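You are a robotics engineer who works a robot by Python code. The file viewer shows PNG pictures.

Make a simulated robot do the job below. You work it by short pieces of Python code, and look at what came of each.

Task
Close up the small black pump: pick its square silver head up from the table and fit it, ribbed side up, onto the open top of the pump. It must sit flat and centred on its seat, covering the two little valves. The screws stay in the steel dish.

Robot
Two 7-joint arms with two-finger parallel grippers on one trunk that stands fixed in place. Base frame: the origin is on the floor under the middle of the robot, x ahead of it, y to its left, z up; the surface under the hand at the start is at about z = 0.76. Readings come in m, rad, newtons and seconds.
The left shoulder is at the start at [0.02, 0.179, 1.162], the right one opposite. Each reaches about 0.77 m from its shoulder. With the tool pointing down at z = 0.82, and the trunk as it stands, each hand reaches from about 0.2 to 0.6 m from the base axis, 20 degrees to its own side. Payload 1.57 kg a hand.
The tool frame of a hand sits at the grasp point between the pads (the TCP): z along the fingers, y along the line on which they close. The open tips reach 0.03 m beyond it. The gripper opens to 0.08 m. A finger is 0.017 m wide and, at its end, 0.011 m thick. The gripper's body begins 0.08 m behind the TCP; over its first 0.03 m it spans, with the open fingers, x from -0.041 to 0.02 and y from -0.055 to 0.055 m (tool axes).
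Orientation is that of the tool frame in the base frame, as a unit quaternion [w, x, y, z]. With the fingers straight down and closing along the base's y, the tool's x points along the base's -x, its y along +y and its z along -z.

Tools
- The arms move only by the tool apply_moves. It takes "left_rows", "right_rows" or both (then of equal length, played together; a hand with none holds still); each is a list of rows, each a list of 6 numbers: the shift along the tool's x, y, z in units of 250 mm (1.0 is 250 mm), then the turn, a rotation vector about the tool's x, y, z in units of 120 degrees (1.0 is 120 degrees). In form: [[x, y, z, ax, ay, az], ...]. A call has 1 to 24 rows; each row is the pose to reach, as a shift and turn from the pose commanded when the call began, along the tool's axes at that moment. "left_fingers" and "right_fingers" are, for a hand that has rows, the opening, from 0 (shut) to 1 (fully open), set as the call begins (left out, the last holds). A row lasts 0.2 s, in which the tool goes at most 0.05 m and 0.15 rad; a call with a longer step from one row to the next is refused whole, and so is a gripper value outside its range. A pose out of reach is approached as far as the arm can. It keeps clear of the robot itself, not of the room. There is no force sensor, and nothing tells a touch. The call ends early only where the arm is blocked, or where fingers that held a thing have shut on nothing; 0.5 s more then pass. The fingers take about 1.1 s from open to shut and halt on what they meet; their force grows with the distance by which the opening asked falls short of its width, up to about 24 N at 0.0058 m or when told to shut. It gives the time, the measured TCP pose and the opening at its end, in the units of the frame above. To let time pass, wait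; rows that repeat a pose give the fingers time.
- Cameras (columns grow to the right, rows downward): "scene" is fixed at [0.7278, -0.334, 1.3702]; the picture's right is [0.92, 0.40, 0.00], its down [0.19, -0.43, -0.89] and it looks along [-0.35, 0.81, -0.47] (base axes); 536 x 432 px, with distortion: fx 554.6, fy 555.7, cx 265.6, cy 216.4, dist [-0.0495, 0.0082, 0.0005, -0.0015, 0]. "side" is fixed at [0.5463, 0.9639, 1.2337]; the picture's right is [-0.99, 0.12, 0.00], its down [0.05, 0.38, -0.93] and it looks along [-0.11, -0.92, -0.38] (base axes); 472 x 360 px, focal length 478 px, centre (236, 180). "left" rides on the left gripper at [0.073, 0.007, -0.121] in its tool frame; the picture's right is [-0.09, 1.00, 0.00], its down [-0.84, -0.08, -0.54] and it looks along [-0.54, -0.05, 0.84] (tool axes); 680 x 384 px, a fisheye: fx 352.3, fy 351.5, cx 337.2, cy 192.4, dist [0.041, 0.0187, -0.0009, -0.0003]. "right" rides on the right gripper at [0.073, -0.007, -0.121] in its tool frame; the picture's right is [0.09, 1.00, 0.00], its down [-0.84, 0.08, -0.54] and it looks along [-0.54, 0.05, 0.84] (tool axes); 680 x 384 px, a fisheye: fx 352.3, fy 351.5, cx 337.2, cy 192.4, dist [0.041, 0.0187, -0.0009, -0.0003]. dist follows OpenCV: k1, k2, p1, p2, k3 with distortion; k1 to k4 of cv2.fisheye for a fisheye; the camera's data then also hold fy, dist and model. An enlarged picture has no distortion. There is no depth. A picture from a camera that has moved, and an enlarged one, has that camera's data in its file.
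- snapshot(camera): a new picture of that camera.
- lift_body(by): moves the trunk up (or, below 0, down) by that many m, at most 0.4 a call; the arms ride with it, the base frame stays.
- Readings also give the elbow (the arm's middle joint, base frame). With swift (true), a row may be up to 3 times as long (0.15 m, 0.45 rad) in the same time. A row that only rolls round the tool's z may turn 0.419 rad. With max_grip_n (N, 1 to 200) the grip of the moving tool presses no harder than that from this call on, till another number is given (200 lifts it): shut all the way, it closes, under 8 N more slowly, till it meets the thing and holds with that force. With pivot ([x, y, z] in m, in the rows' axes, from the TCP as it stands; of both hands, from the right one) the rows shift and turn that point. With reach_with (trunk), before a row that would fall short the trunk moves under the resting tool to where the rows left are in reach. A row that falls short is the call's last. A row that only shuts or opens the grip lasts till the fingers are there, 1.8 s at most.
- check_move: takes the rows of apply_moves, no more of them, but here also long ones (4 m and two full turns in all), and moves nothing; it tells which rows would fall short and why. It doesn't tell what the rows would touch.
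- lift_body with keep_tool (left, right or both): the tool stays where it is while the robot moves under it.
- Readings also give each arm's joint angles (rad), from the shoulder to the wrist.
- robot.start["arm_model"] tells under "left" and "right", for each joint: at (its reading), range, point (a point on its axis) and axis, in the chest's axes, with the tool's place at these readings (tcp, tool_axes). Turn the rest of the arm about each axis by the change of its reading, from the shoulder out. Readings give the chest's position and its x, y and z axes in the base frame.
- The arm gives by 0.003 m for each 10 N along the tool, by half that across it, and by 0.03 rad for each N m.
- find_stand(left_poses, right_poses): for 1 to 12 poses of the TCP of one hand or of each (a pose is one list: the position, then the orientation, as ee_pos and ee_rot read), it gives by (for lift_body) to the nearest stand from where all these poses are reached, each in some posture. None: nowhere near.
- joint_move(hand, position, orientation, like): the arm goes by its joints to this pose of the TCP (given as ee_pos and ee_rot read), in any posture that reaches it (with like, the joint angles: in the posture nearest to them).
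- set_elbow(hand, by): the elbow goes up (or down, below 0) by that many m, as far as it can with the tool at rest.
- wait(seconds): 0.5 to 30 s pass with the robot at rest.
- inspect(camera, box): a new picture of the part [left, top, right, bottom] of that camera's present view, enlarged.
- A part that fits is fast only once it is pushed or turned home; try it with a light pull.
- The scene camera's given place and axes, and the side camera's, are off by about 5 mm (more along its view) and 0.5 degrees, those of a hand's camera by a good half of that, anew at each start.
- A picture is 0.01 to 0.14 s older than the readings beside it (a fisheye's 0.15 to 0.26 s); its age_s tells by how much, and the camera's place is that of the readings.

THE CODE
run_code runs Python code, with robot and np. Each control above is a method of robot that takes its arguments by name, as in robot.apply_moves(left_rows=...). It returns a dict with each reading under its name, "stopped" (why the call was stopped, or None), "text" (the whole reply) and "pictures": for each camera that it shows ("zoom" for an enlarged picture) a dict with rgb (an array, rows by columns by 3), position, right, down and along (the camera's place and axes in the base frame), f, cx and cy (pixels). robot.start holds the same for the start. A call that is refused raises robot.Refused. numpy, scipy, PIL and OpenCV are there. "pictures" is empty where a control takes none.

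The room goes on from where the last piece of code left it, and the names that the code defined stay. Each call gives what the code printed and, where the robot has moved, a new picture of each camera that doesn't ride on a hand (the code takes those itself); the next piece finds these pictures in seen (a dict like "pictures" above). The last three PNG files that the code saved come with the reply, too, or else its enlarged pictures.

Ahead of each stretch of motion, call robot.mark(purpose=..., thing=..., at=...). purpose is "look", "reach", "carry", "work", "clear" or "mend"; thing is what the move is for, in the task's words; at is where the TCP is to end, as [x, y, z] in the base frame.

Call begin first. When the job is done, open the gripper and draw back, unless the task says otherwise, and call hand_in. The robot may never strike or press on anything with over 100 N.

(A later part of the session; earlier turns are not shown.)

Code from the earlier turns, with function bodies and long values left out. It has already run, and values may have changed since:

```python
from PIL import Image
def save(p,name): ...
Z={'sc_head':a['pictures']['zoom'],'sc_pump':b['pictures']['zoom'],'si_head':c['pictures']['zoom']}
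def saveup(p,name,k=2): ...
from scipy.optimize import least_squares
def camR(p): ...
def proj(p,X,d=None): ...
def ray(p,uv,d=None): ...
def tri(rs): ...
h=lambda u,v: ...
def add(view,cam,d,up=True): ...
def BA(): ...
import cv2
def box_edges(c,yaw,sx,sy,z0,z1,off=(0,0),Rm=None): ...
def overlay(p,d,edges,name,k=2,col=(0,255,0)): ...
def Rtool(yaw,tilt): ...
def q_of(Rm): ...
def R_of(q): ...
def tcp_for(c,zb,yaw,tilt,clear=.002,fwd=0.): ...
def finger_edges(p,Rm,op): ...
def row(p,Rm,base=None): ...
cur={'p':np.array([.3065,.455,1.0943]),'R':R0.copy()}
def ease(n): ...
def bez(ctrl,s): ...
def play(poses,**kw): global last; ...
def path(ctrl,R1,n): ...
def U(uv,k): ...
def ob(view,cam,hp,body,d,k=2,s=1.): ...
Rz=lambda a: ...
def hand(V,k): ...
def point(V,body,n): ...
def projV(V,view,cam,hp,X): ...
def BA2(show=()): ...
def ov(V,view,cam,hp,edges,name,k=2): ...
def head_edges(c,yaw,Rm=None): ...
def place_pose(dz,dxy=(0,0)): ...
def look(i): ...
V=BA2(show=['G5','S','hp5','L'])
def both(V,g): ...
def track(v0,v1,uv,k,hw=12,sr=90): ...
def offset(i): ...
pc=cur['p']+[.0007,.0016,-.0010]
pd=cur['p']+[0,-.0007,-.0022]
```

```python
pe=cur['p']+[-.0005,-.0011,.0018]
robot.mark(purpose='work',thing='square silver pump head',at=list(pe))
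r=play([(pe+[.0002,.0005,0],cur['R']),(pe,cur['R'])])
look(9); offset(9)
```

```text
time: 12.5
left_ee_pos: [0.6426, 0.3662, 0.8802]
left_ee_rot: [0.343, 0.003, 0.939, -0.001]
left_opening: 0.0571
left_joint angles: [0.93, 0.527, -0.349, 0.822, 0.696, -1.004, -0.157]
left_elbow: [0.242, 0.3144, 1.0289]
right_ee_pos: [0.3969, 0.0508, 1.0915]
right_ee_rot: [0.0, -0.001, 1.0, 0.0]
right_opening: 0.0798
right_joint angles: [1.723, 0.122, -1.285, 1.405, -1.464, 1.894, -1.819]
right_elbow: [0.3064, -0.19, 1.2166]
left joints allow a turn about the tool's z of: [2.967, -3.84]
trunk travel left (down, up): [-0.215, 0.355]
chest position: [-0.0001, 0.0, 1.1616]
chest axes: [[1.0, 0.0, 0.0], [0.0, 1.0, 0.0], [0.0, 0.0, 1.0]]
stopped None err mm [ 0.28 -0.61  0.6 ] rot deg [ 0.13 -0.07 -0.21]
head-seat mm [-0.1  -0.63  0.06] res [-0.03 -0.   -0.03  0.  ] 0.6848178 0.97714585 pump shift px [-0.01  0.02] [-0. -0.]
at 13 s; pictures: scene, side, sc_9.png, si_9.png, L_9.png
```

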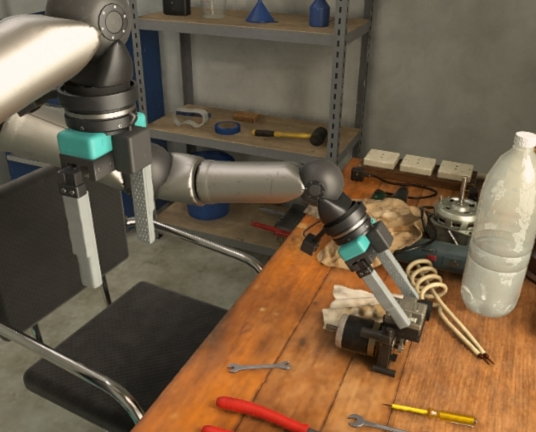

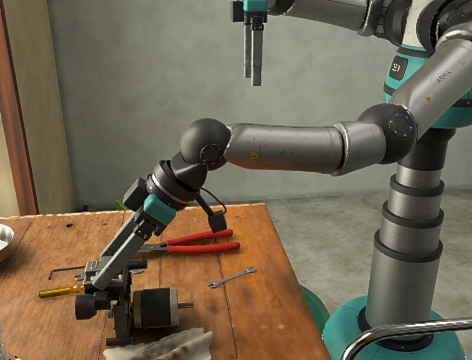

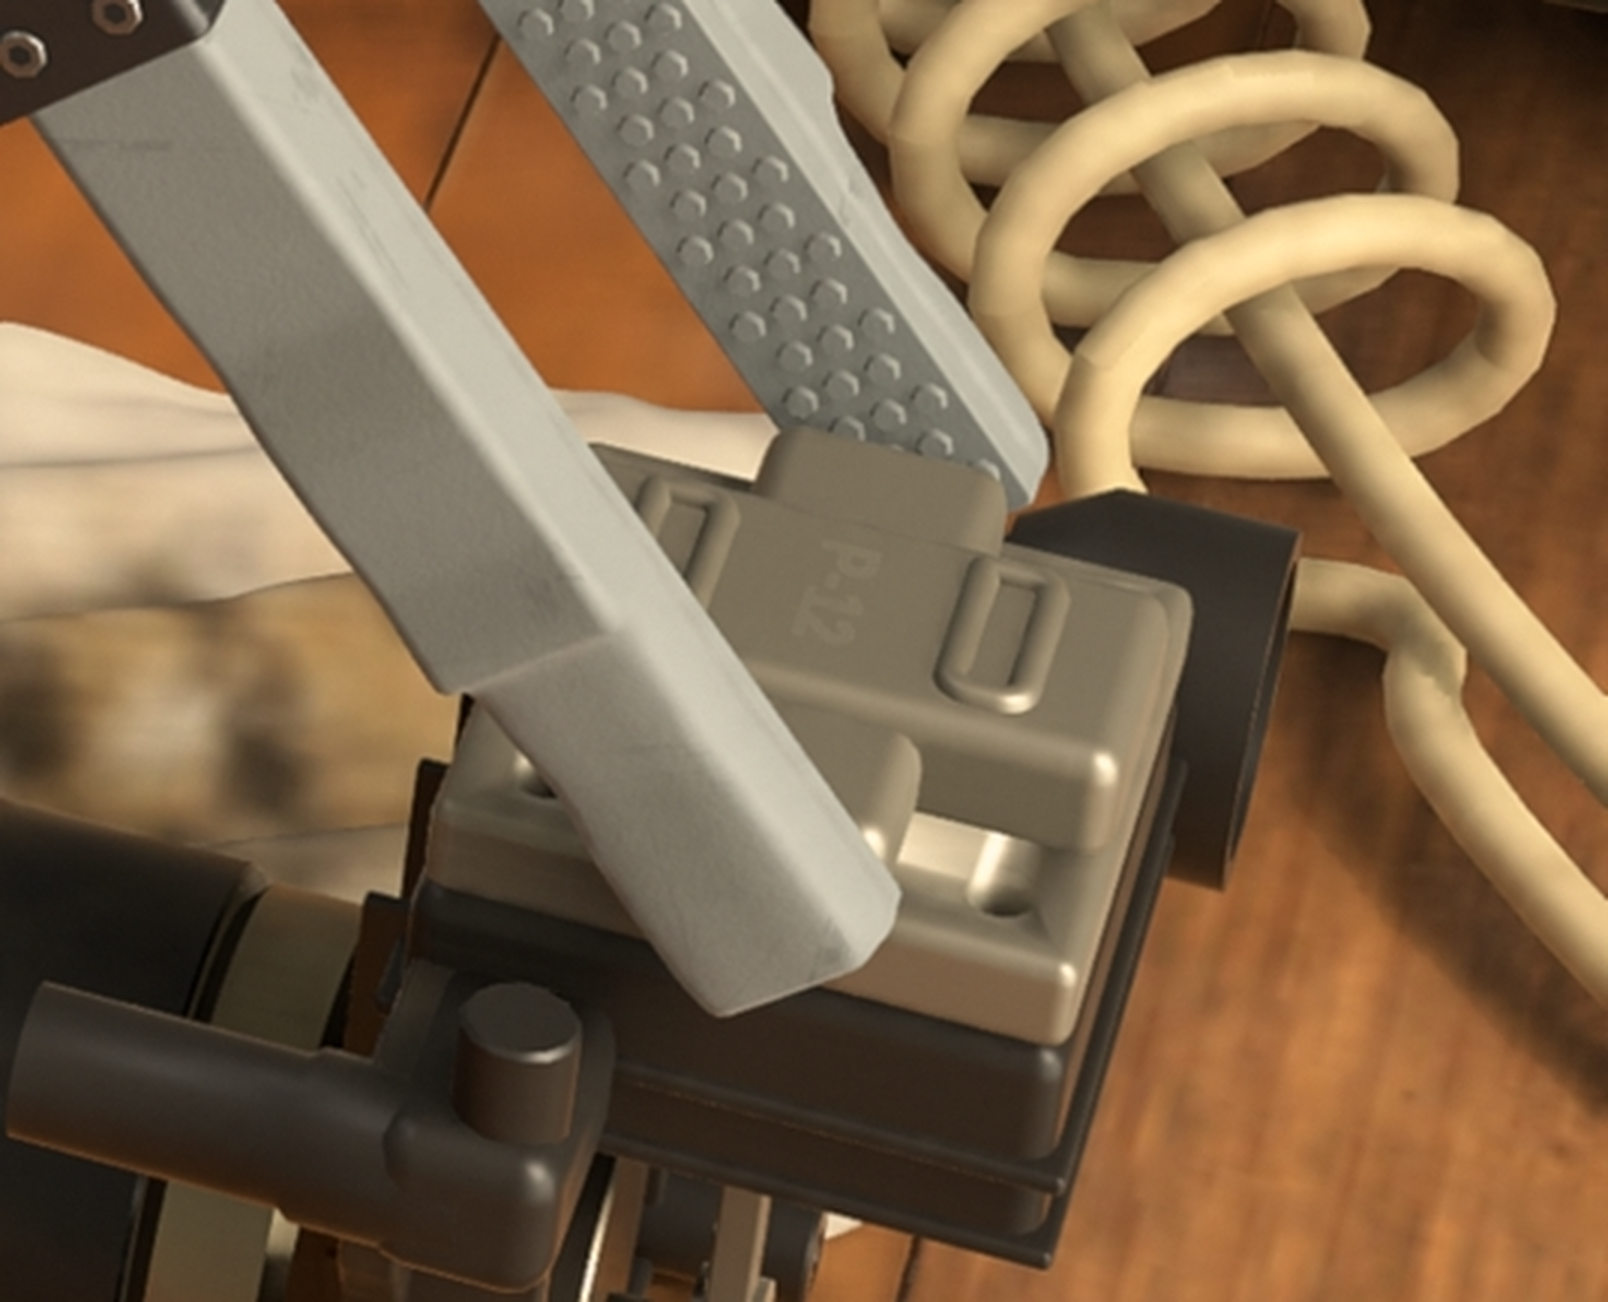

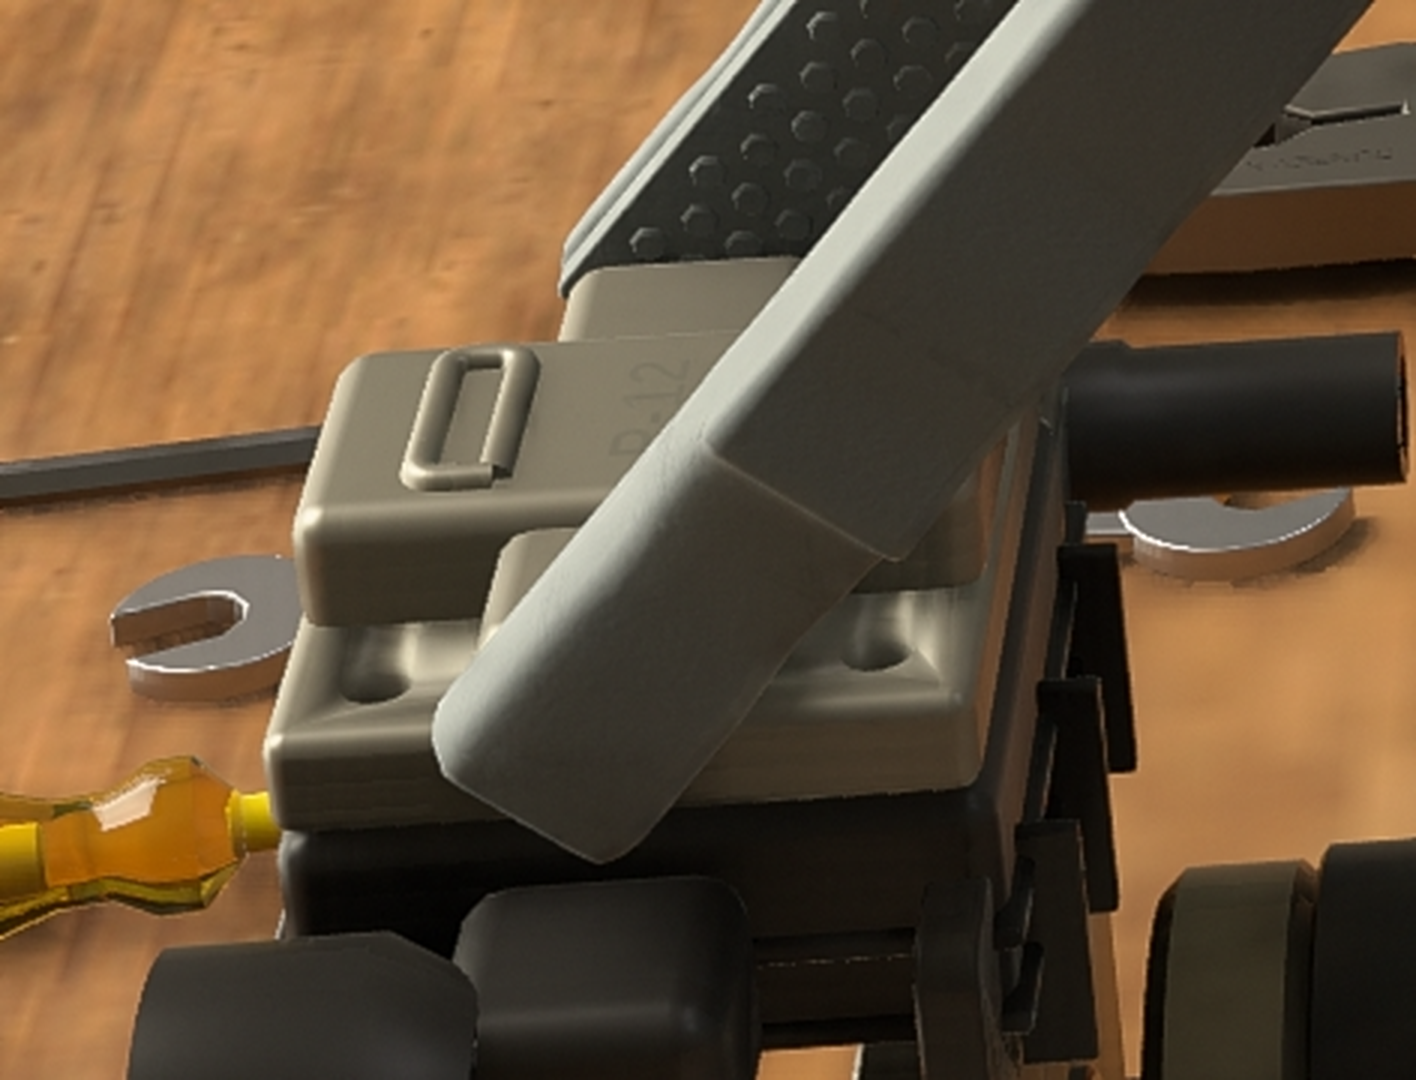

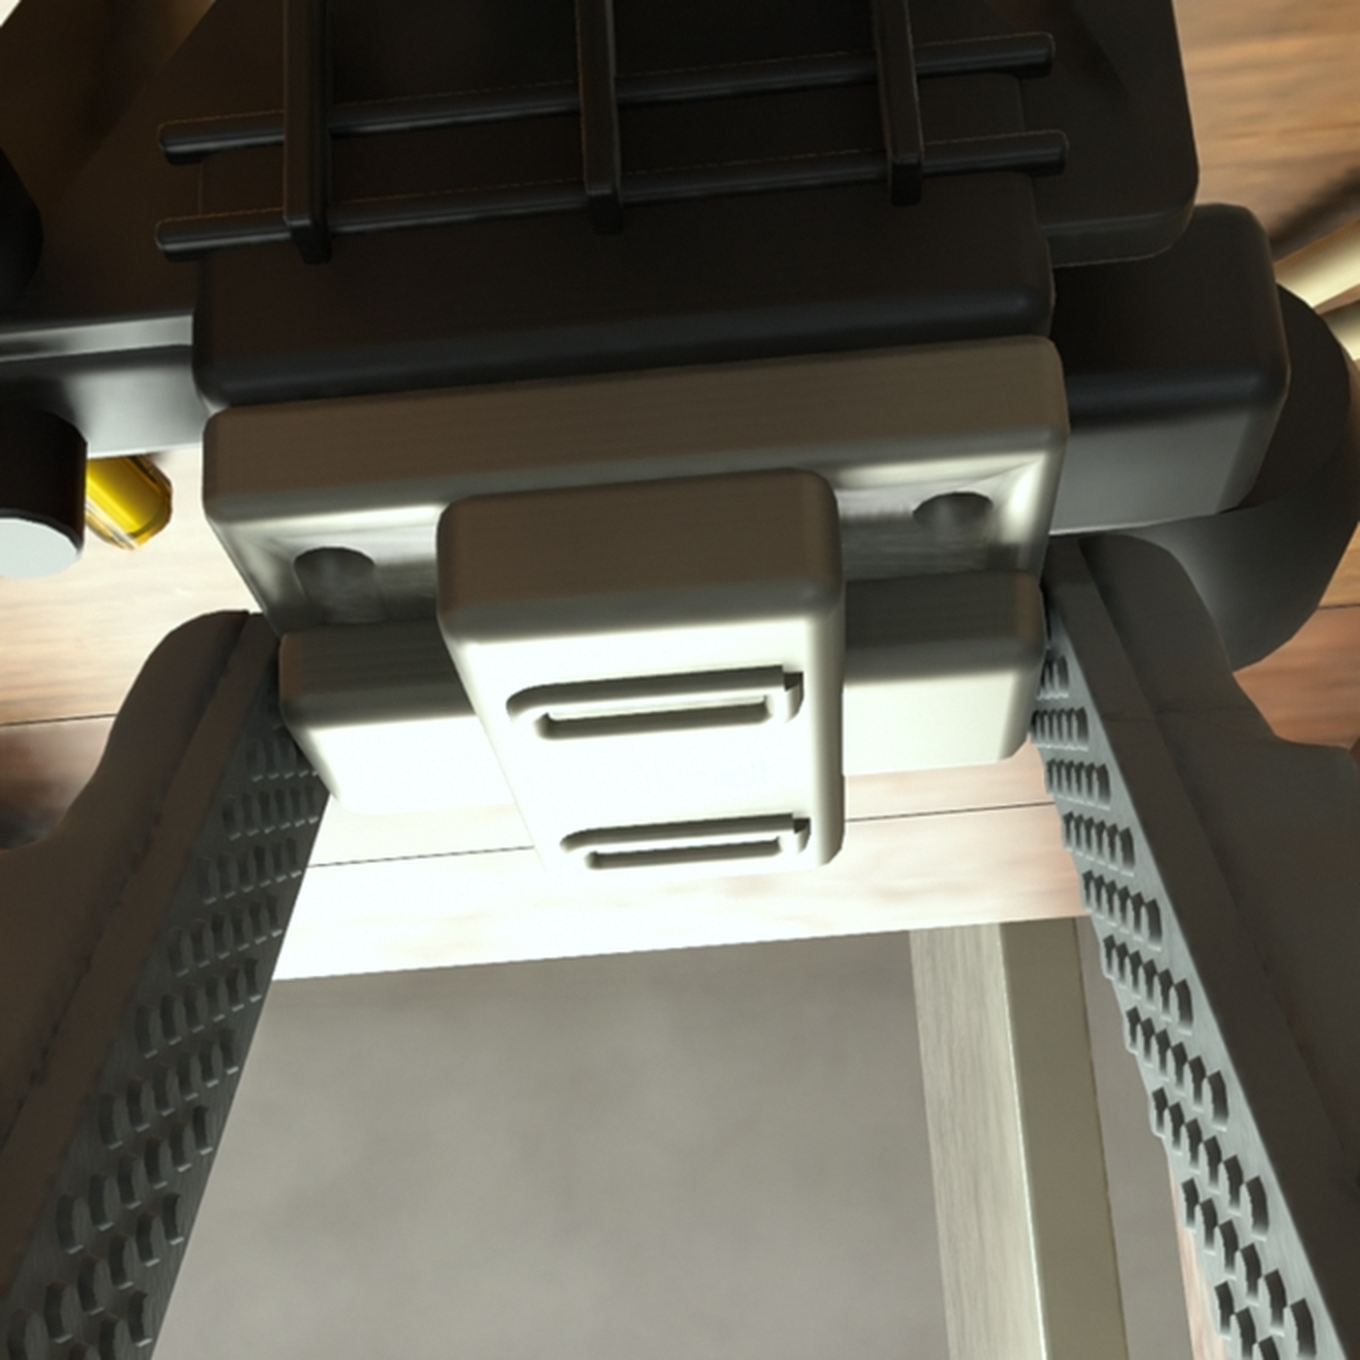

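```python
lines={'L_f1':('L',[(1340,442),(900,637)]),'L_h3':('L',[(1160,719),(860,826)]),'R_h2':('R',[(300,1128),(1340,1214)]),'sc_h2':('sc',[(1060,355),(770,843)]),'si_h2':('si',[(8,385),(68,705)])}
for z in (.7602,.7612,.7622):
    out=[]
    for v,(c,pts) in lines.items():
        xs=[]
        for uv in pts:
            t,d=ray(Z[v],U(uv,2),V[c]); xs.append((t+d*(z-t[2])/d[2])[0])
        out.append((v,np.round(xs,4).tolist()))
    print(z,out)
print(V['Hz'])
a=robot.inspect(camera='left',box=[235,80,345,140])['pictures']['zoom']
im=(255*(a['rgb']/255.)**.6).astype(np.uint8); Image.fromarray(im).resize((1360,1360),Image.LANCZOS).save('gap.png')
```

```text
0.7602 [('L_f1', [0.478, 0.4778]), ('L_h3', [0.4799, 0.4799]), ('R_h2', [0.478, 0.4761]), ('sc_h2', [0.4764, 0.4772]), ('si_h2', [0.4773, 0.4769])]
0.7612 [('L_f1', [0.4763, 0.4761]), ('L_h3', [0.4778, 0.4777]), ('R_h2', [0.4776, 0.4758]), ('sc_h2', [0.4769, 0.4776]), ('si_h2', [0.4774, 0.477])]
0.7622 [('L_f1', [0.4746, 0.4744]), ('L_h3', [0.4757, 0.4756]), ('R_h2', [0.4773, 0.4754]), ('sc_h2', [0.4773, 0.478]), ('si_h2', [0.4776, 0.4772])]
[0.77056022]
at 13 s; pictures: gap.png
```

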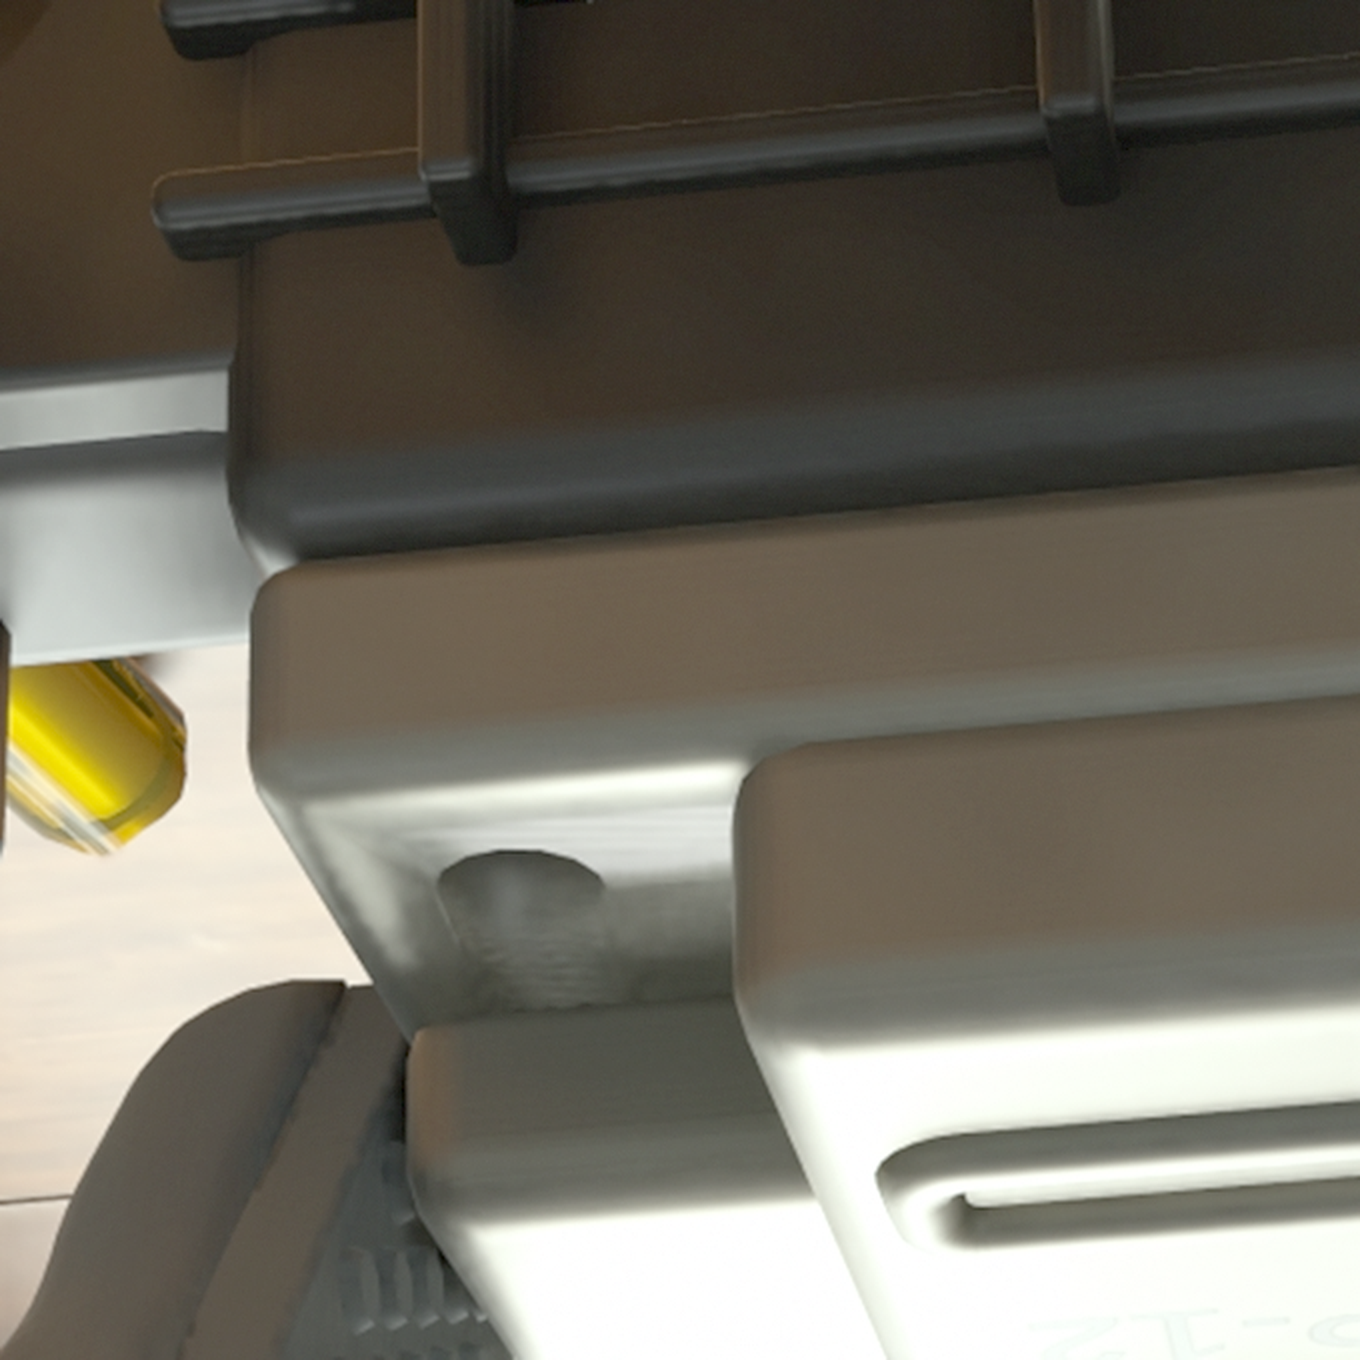

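```python
pf=cur['p']+[-.10,0,.12]
robot.mark(purpose='clear',thing='square silver pump head',at=list(pf))
r=play([(cur['p'].copy(),cur['R'])],left_fingers=1.0)
assert r['left_opening']>.072
r=play(path([cur['p']+[-.02,0,.06],pf],cur['R'],6))
Z['sc_10']=robot.inspect(camera='scene',box=[360,272,450,344])['pictures']['zoom']
Z['si_10']=robot.inspect(camera='side',box=[68,242,148,302])['pictures']['zoom']
L=robot.snapshot(camera='left')['pictures']['left']
offset(10)
saveup(Z['sc_10'],'sc_10.png',3);saveup(Z['si_10'],'si_10.png',3);saveup(L,'L.png')
```

```text
time: 13.3
left_ee_pos: [0.6425, 0.3662, 0.8799]
left_ee_rot: [0.342, 0.002, 0.94, -0.001]
left_opening: 0.0799
left_joint angles: [0.93, 0.527, -0.349, 0.822, 0.698, -1.004, -0.157]
left_elbow: [0.242, 0.3144, 1.0289]
right_ee_pos: [0.3969, 0.0508, 1.0916]
right_ee_rot: [0.0, -0.001, 1.0, 0.0]
right_opening: 0.0798
right_joint angles: [1.724, 0.122, -1.285, 1.405, -1.464, 1.894, -1.819]
right_elbow: [0.3064, -0.19, 1.2166]
left joints allow a turn about the tool's z of: [2.967, -3.84]
trunk travel left (down, up): [-0.215, 0.355]
chest position: [-0.0001, 0.0, 1.1616]
chest axes: [[1.0, 0.0, 0.0], [0.0, 1.0, 0.0], [0.0, 0.0, 1.0]]
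stopped None err mm [ 0.18 -0.61  0.3 ] rot deg [ 0.1   0.07 -0.1 ]
time: 15.0
left_ee_pos: [0.5417, 0.3675, 0.9981]
left_ee_rot: [0.344, 0.002, 0.939, 0.001]
left_opening: 0.0799
left_joint angles: [0.7, 0.82, -0.183, 1.613, 0.81, -1.464, 0.152]
left_elbow: [0.1716, 0.3898, 1.0215]
right_ee_pos: [0.3969, 0.0509, 1.0915]
right_ee_rot: [0.0, -0.001, 1.0, 0.0]
right_opening: 0.0798
right_joint angles: [1.723, 0.122, -1.285, 1.405, -1.464, 1.894, -1.819]
right_elbow: [0.3064, -0.19, 1.2166]
left joints allow a turn about the tool's z of: [3.316, -4.538]
trunk travel left (down, up): [-0.215, 0.355]
chest position: [-0.0001, 0.0, 1.1616]
chest axes: [[1.0, 0.0, 0.0], [0.0, 1.0, 0.0], [0.0, 0.0, 1.0]]
stopped None err mm [-0.62  0.69 -1.5 ] rot deg [ 0.31 -0.18 -0.02]
head-seat mm [-0.12 -0.64 -0.06] res [ 0.18  0.01  0.17 -0.  ] 0.6497221 0.9577484 pump shift px [ 0.02 -0.02] [-0.02 -0.02]
at 15 s; pictures: scene, side, sc_10.png, si_10.png, L.png
```

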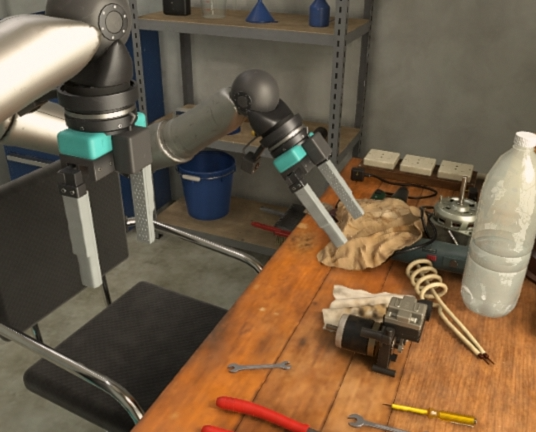

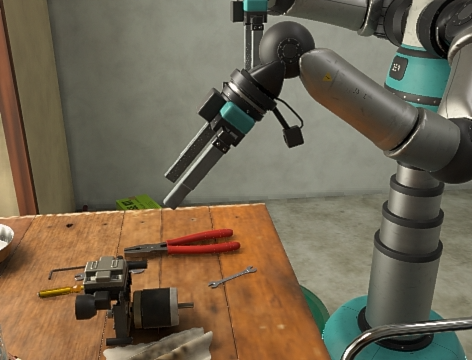

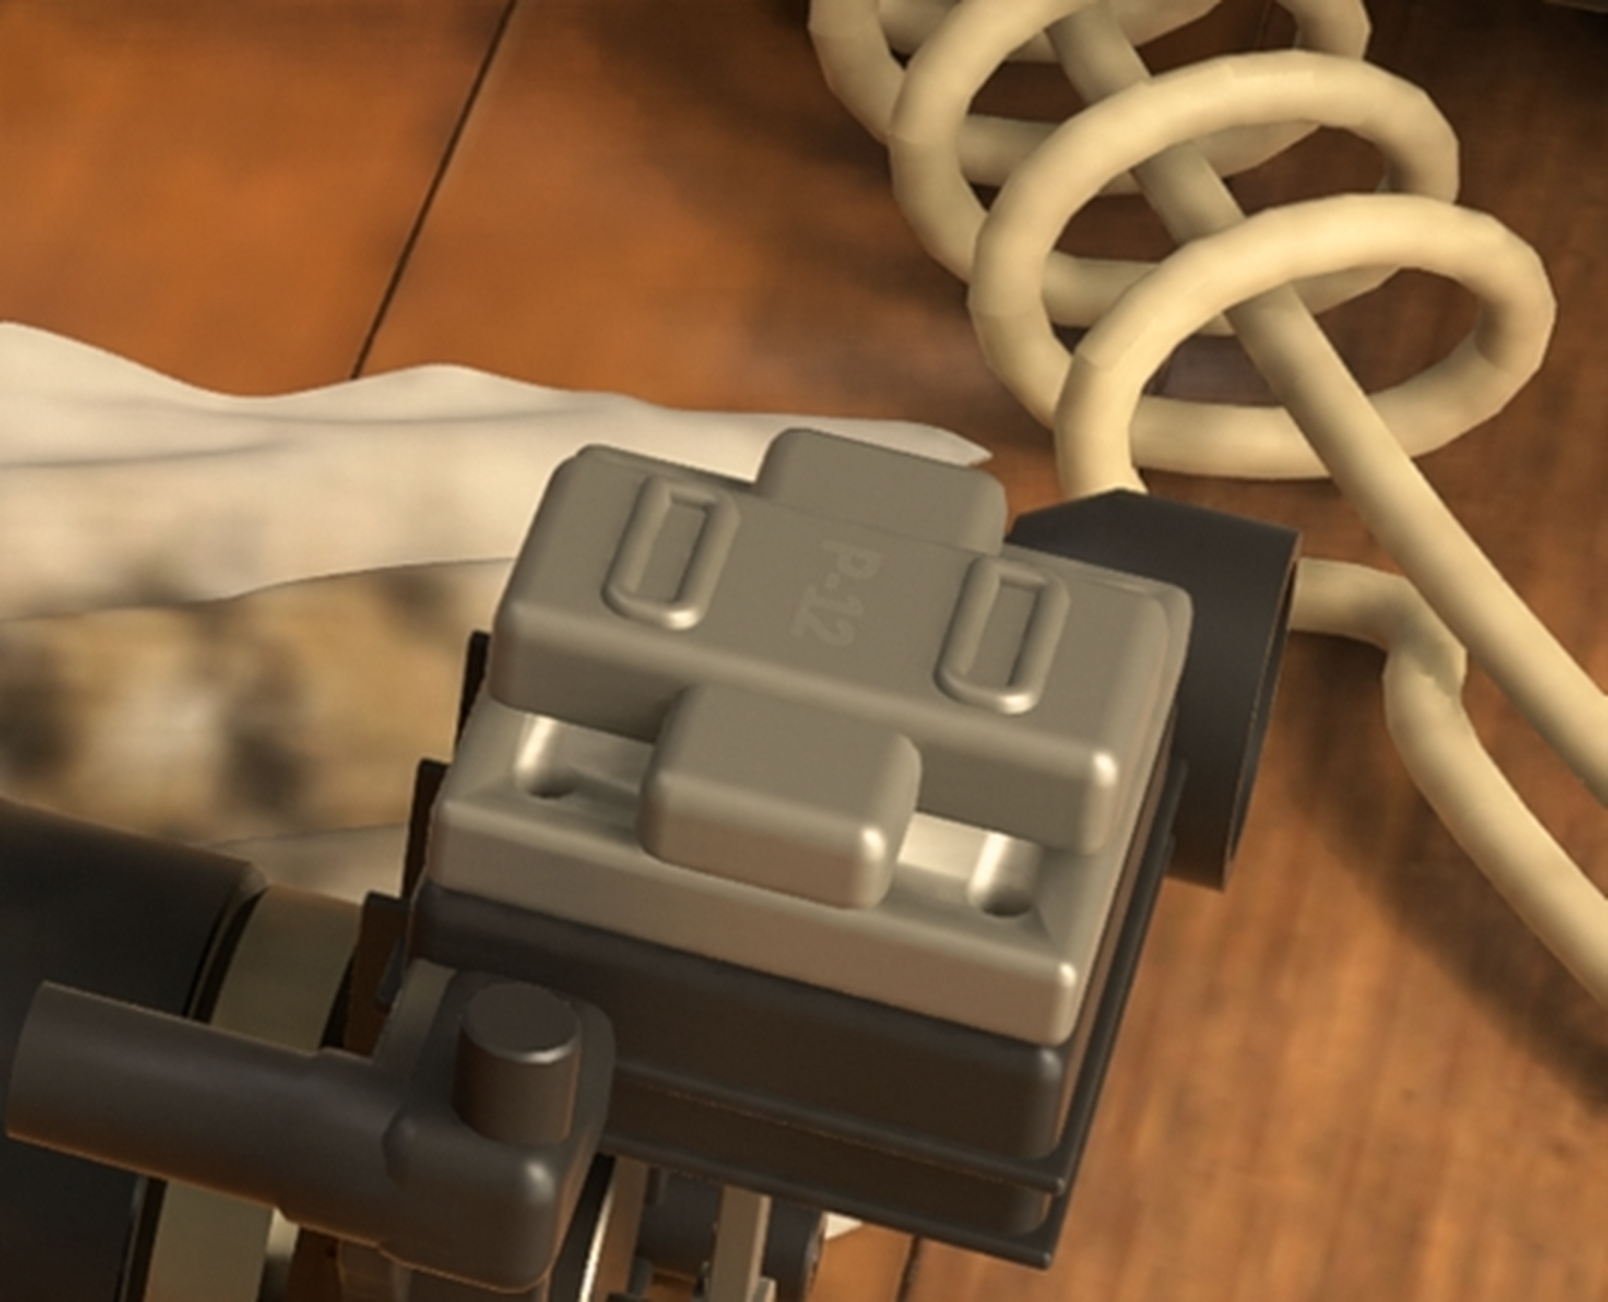

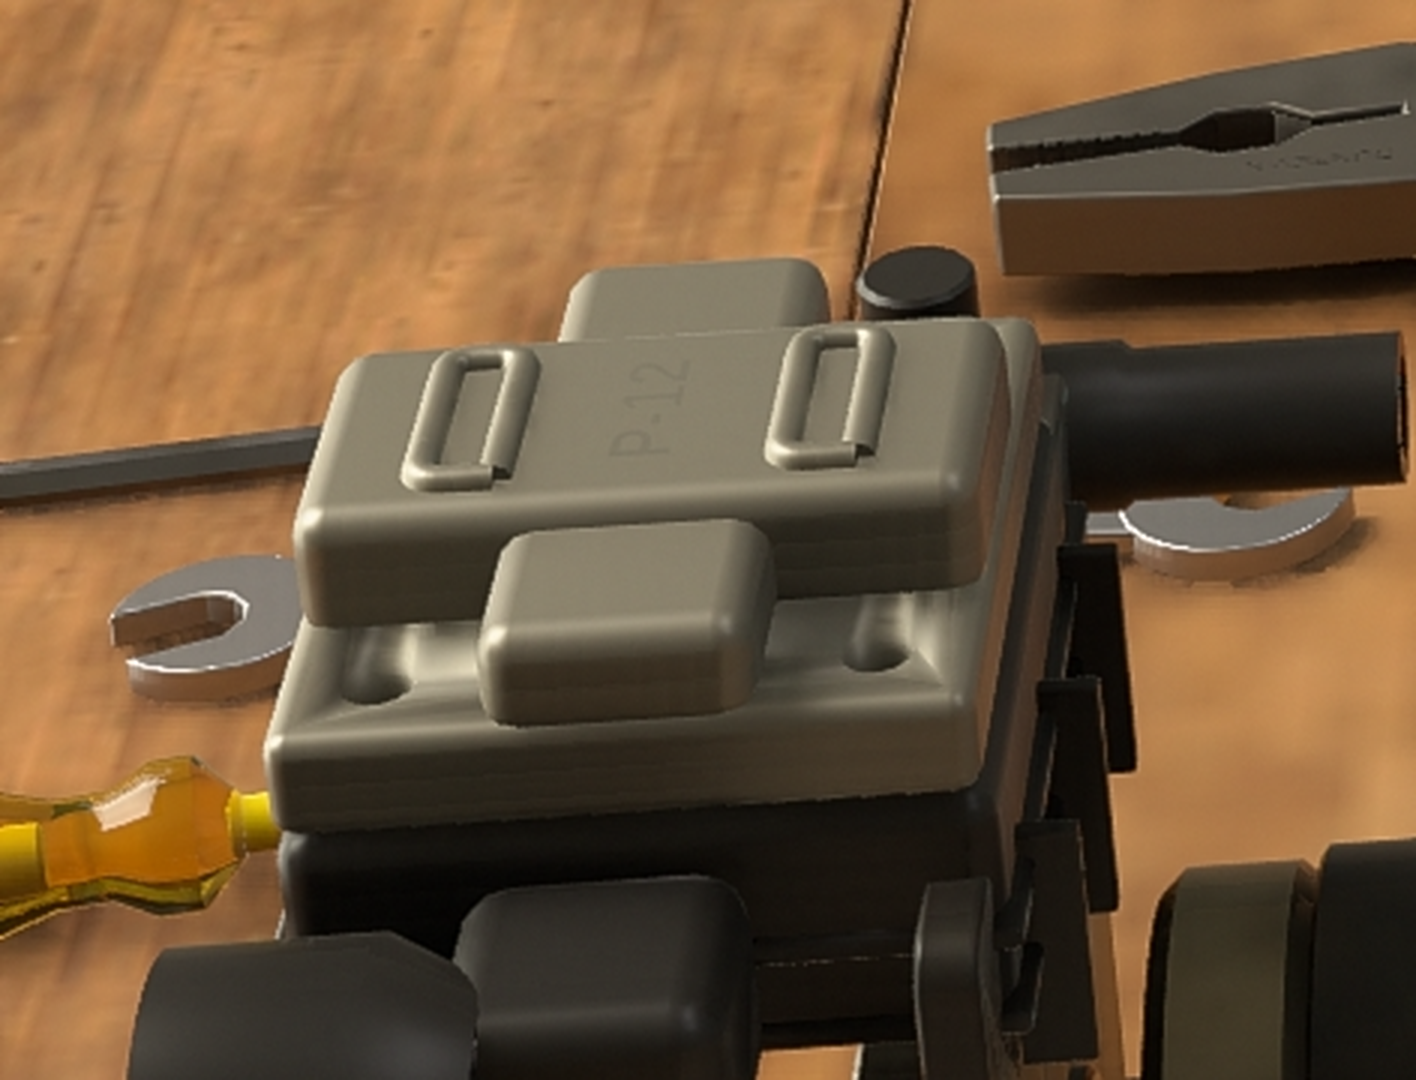

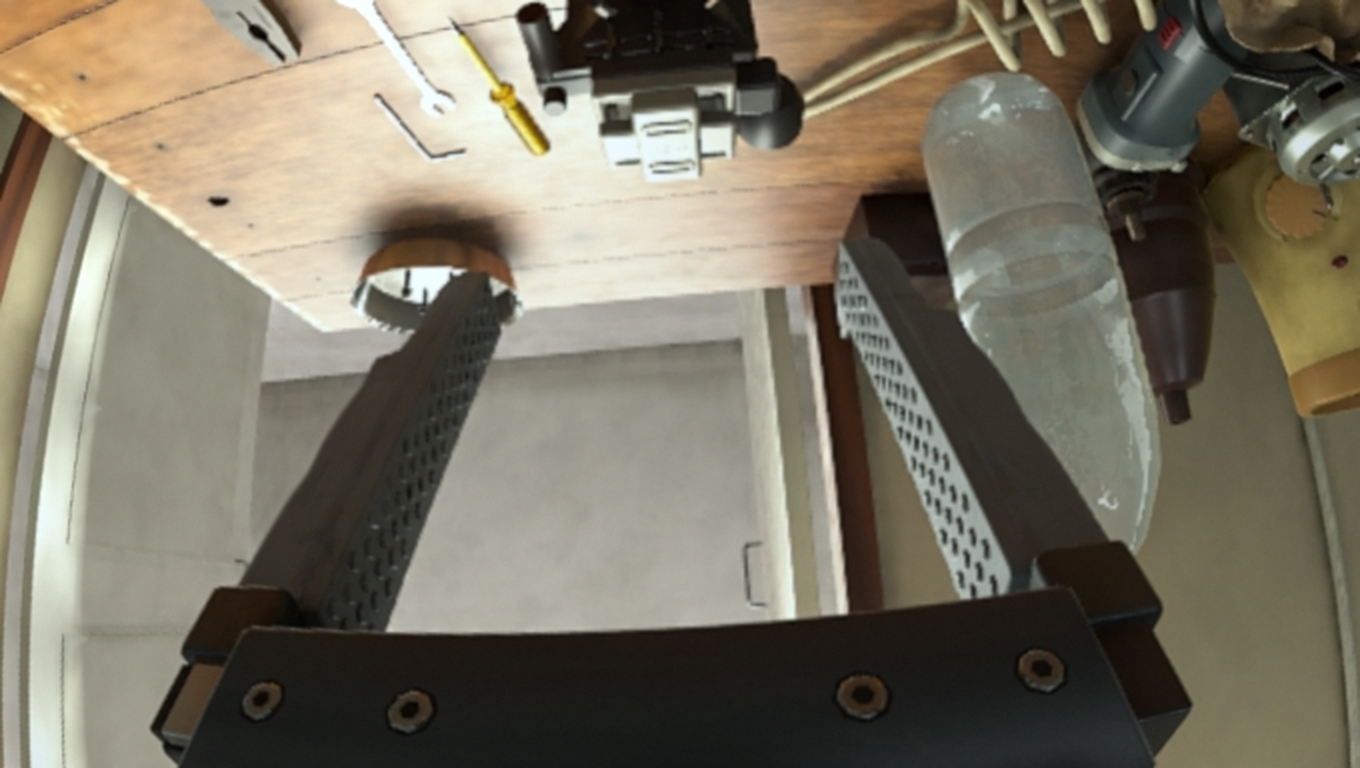

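Request:
hand_in()

```text
Handed in.
```

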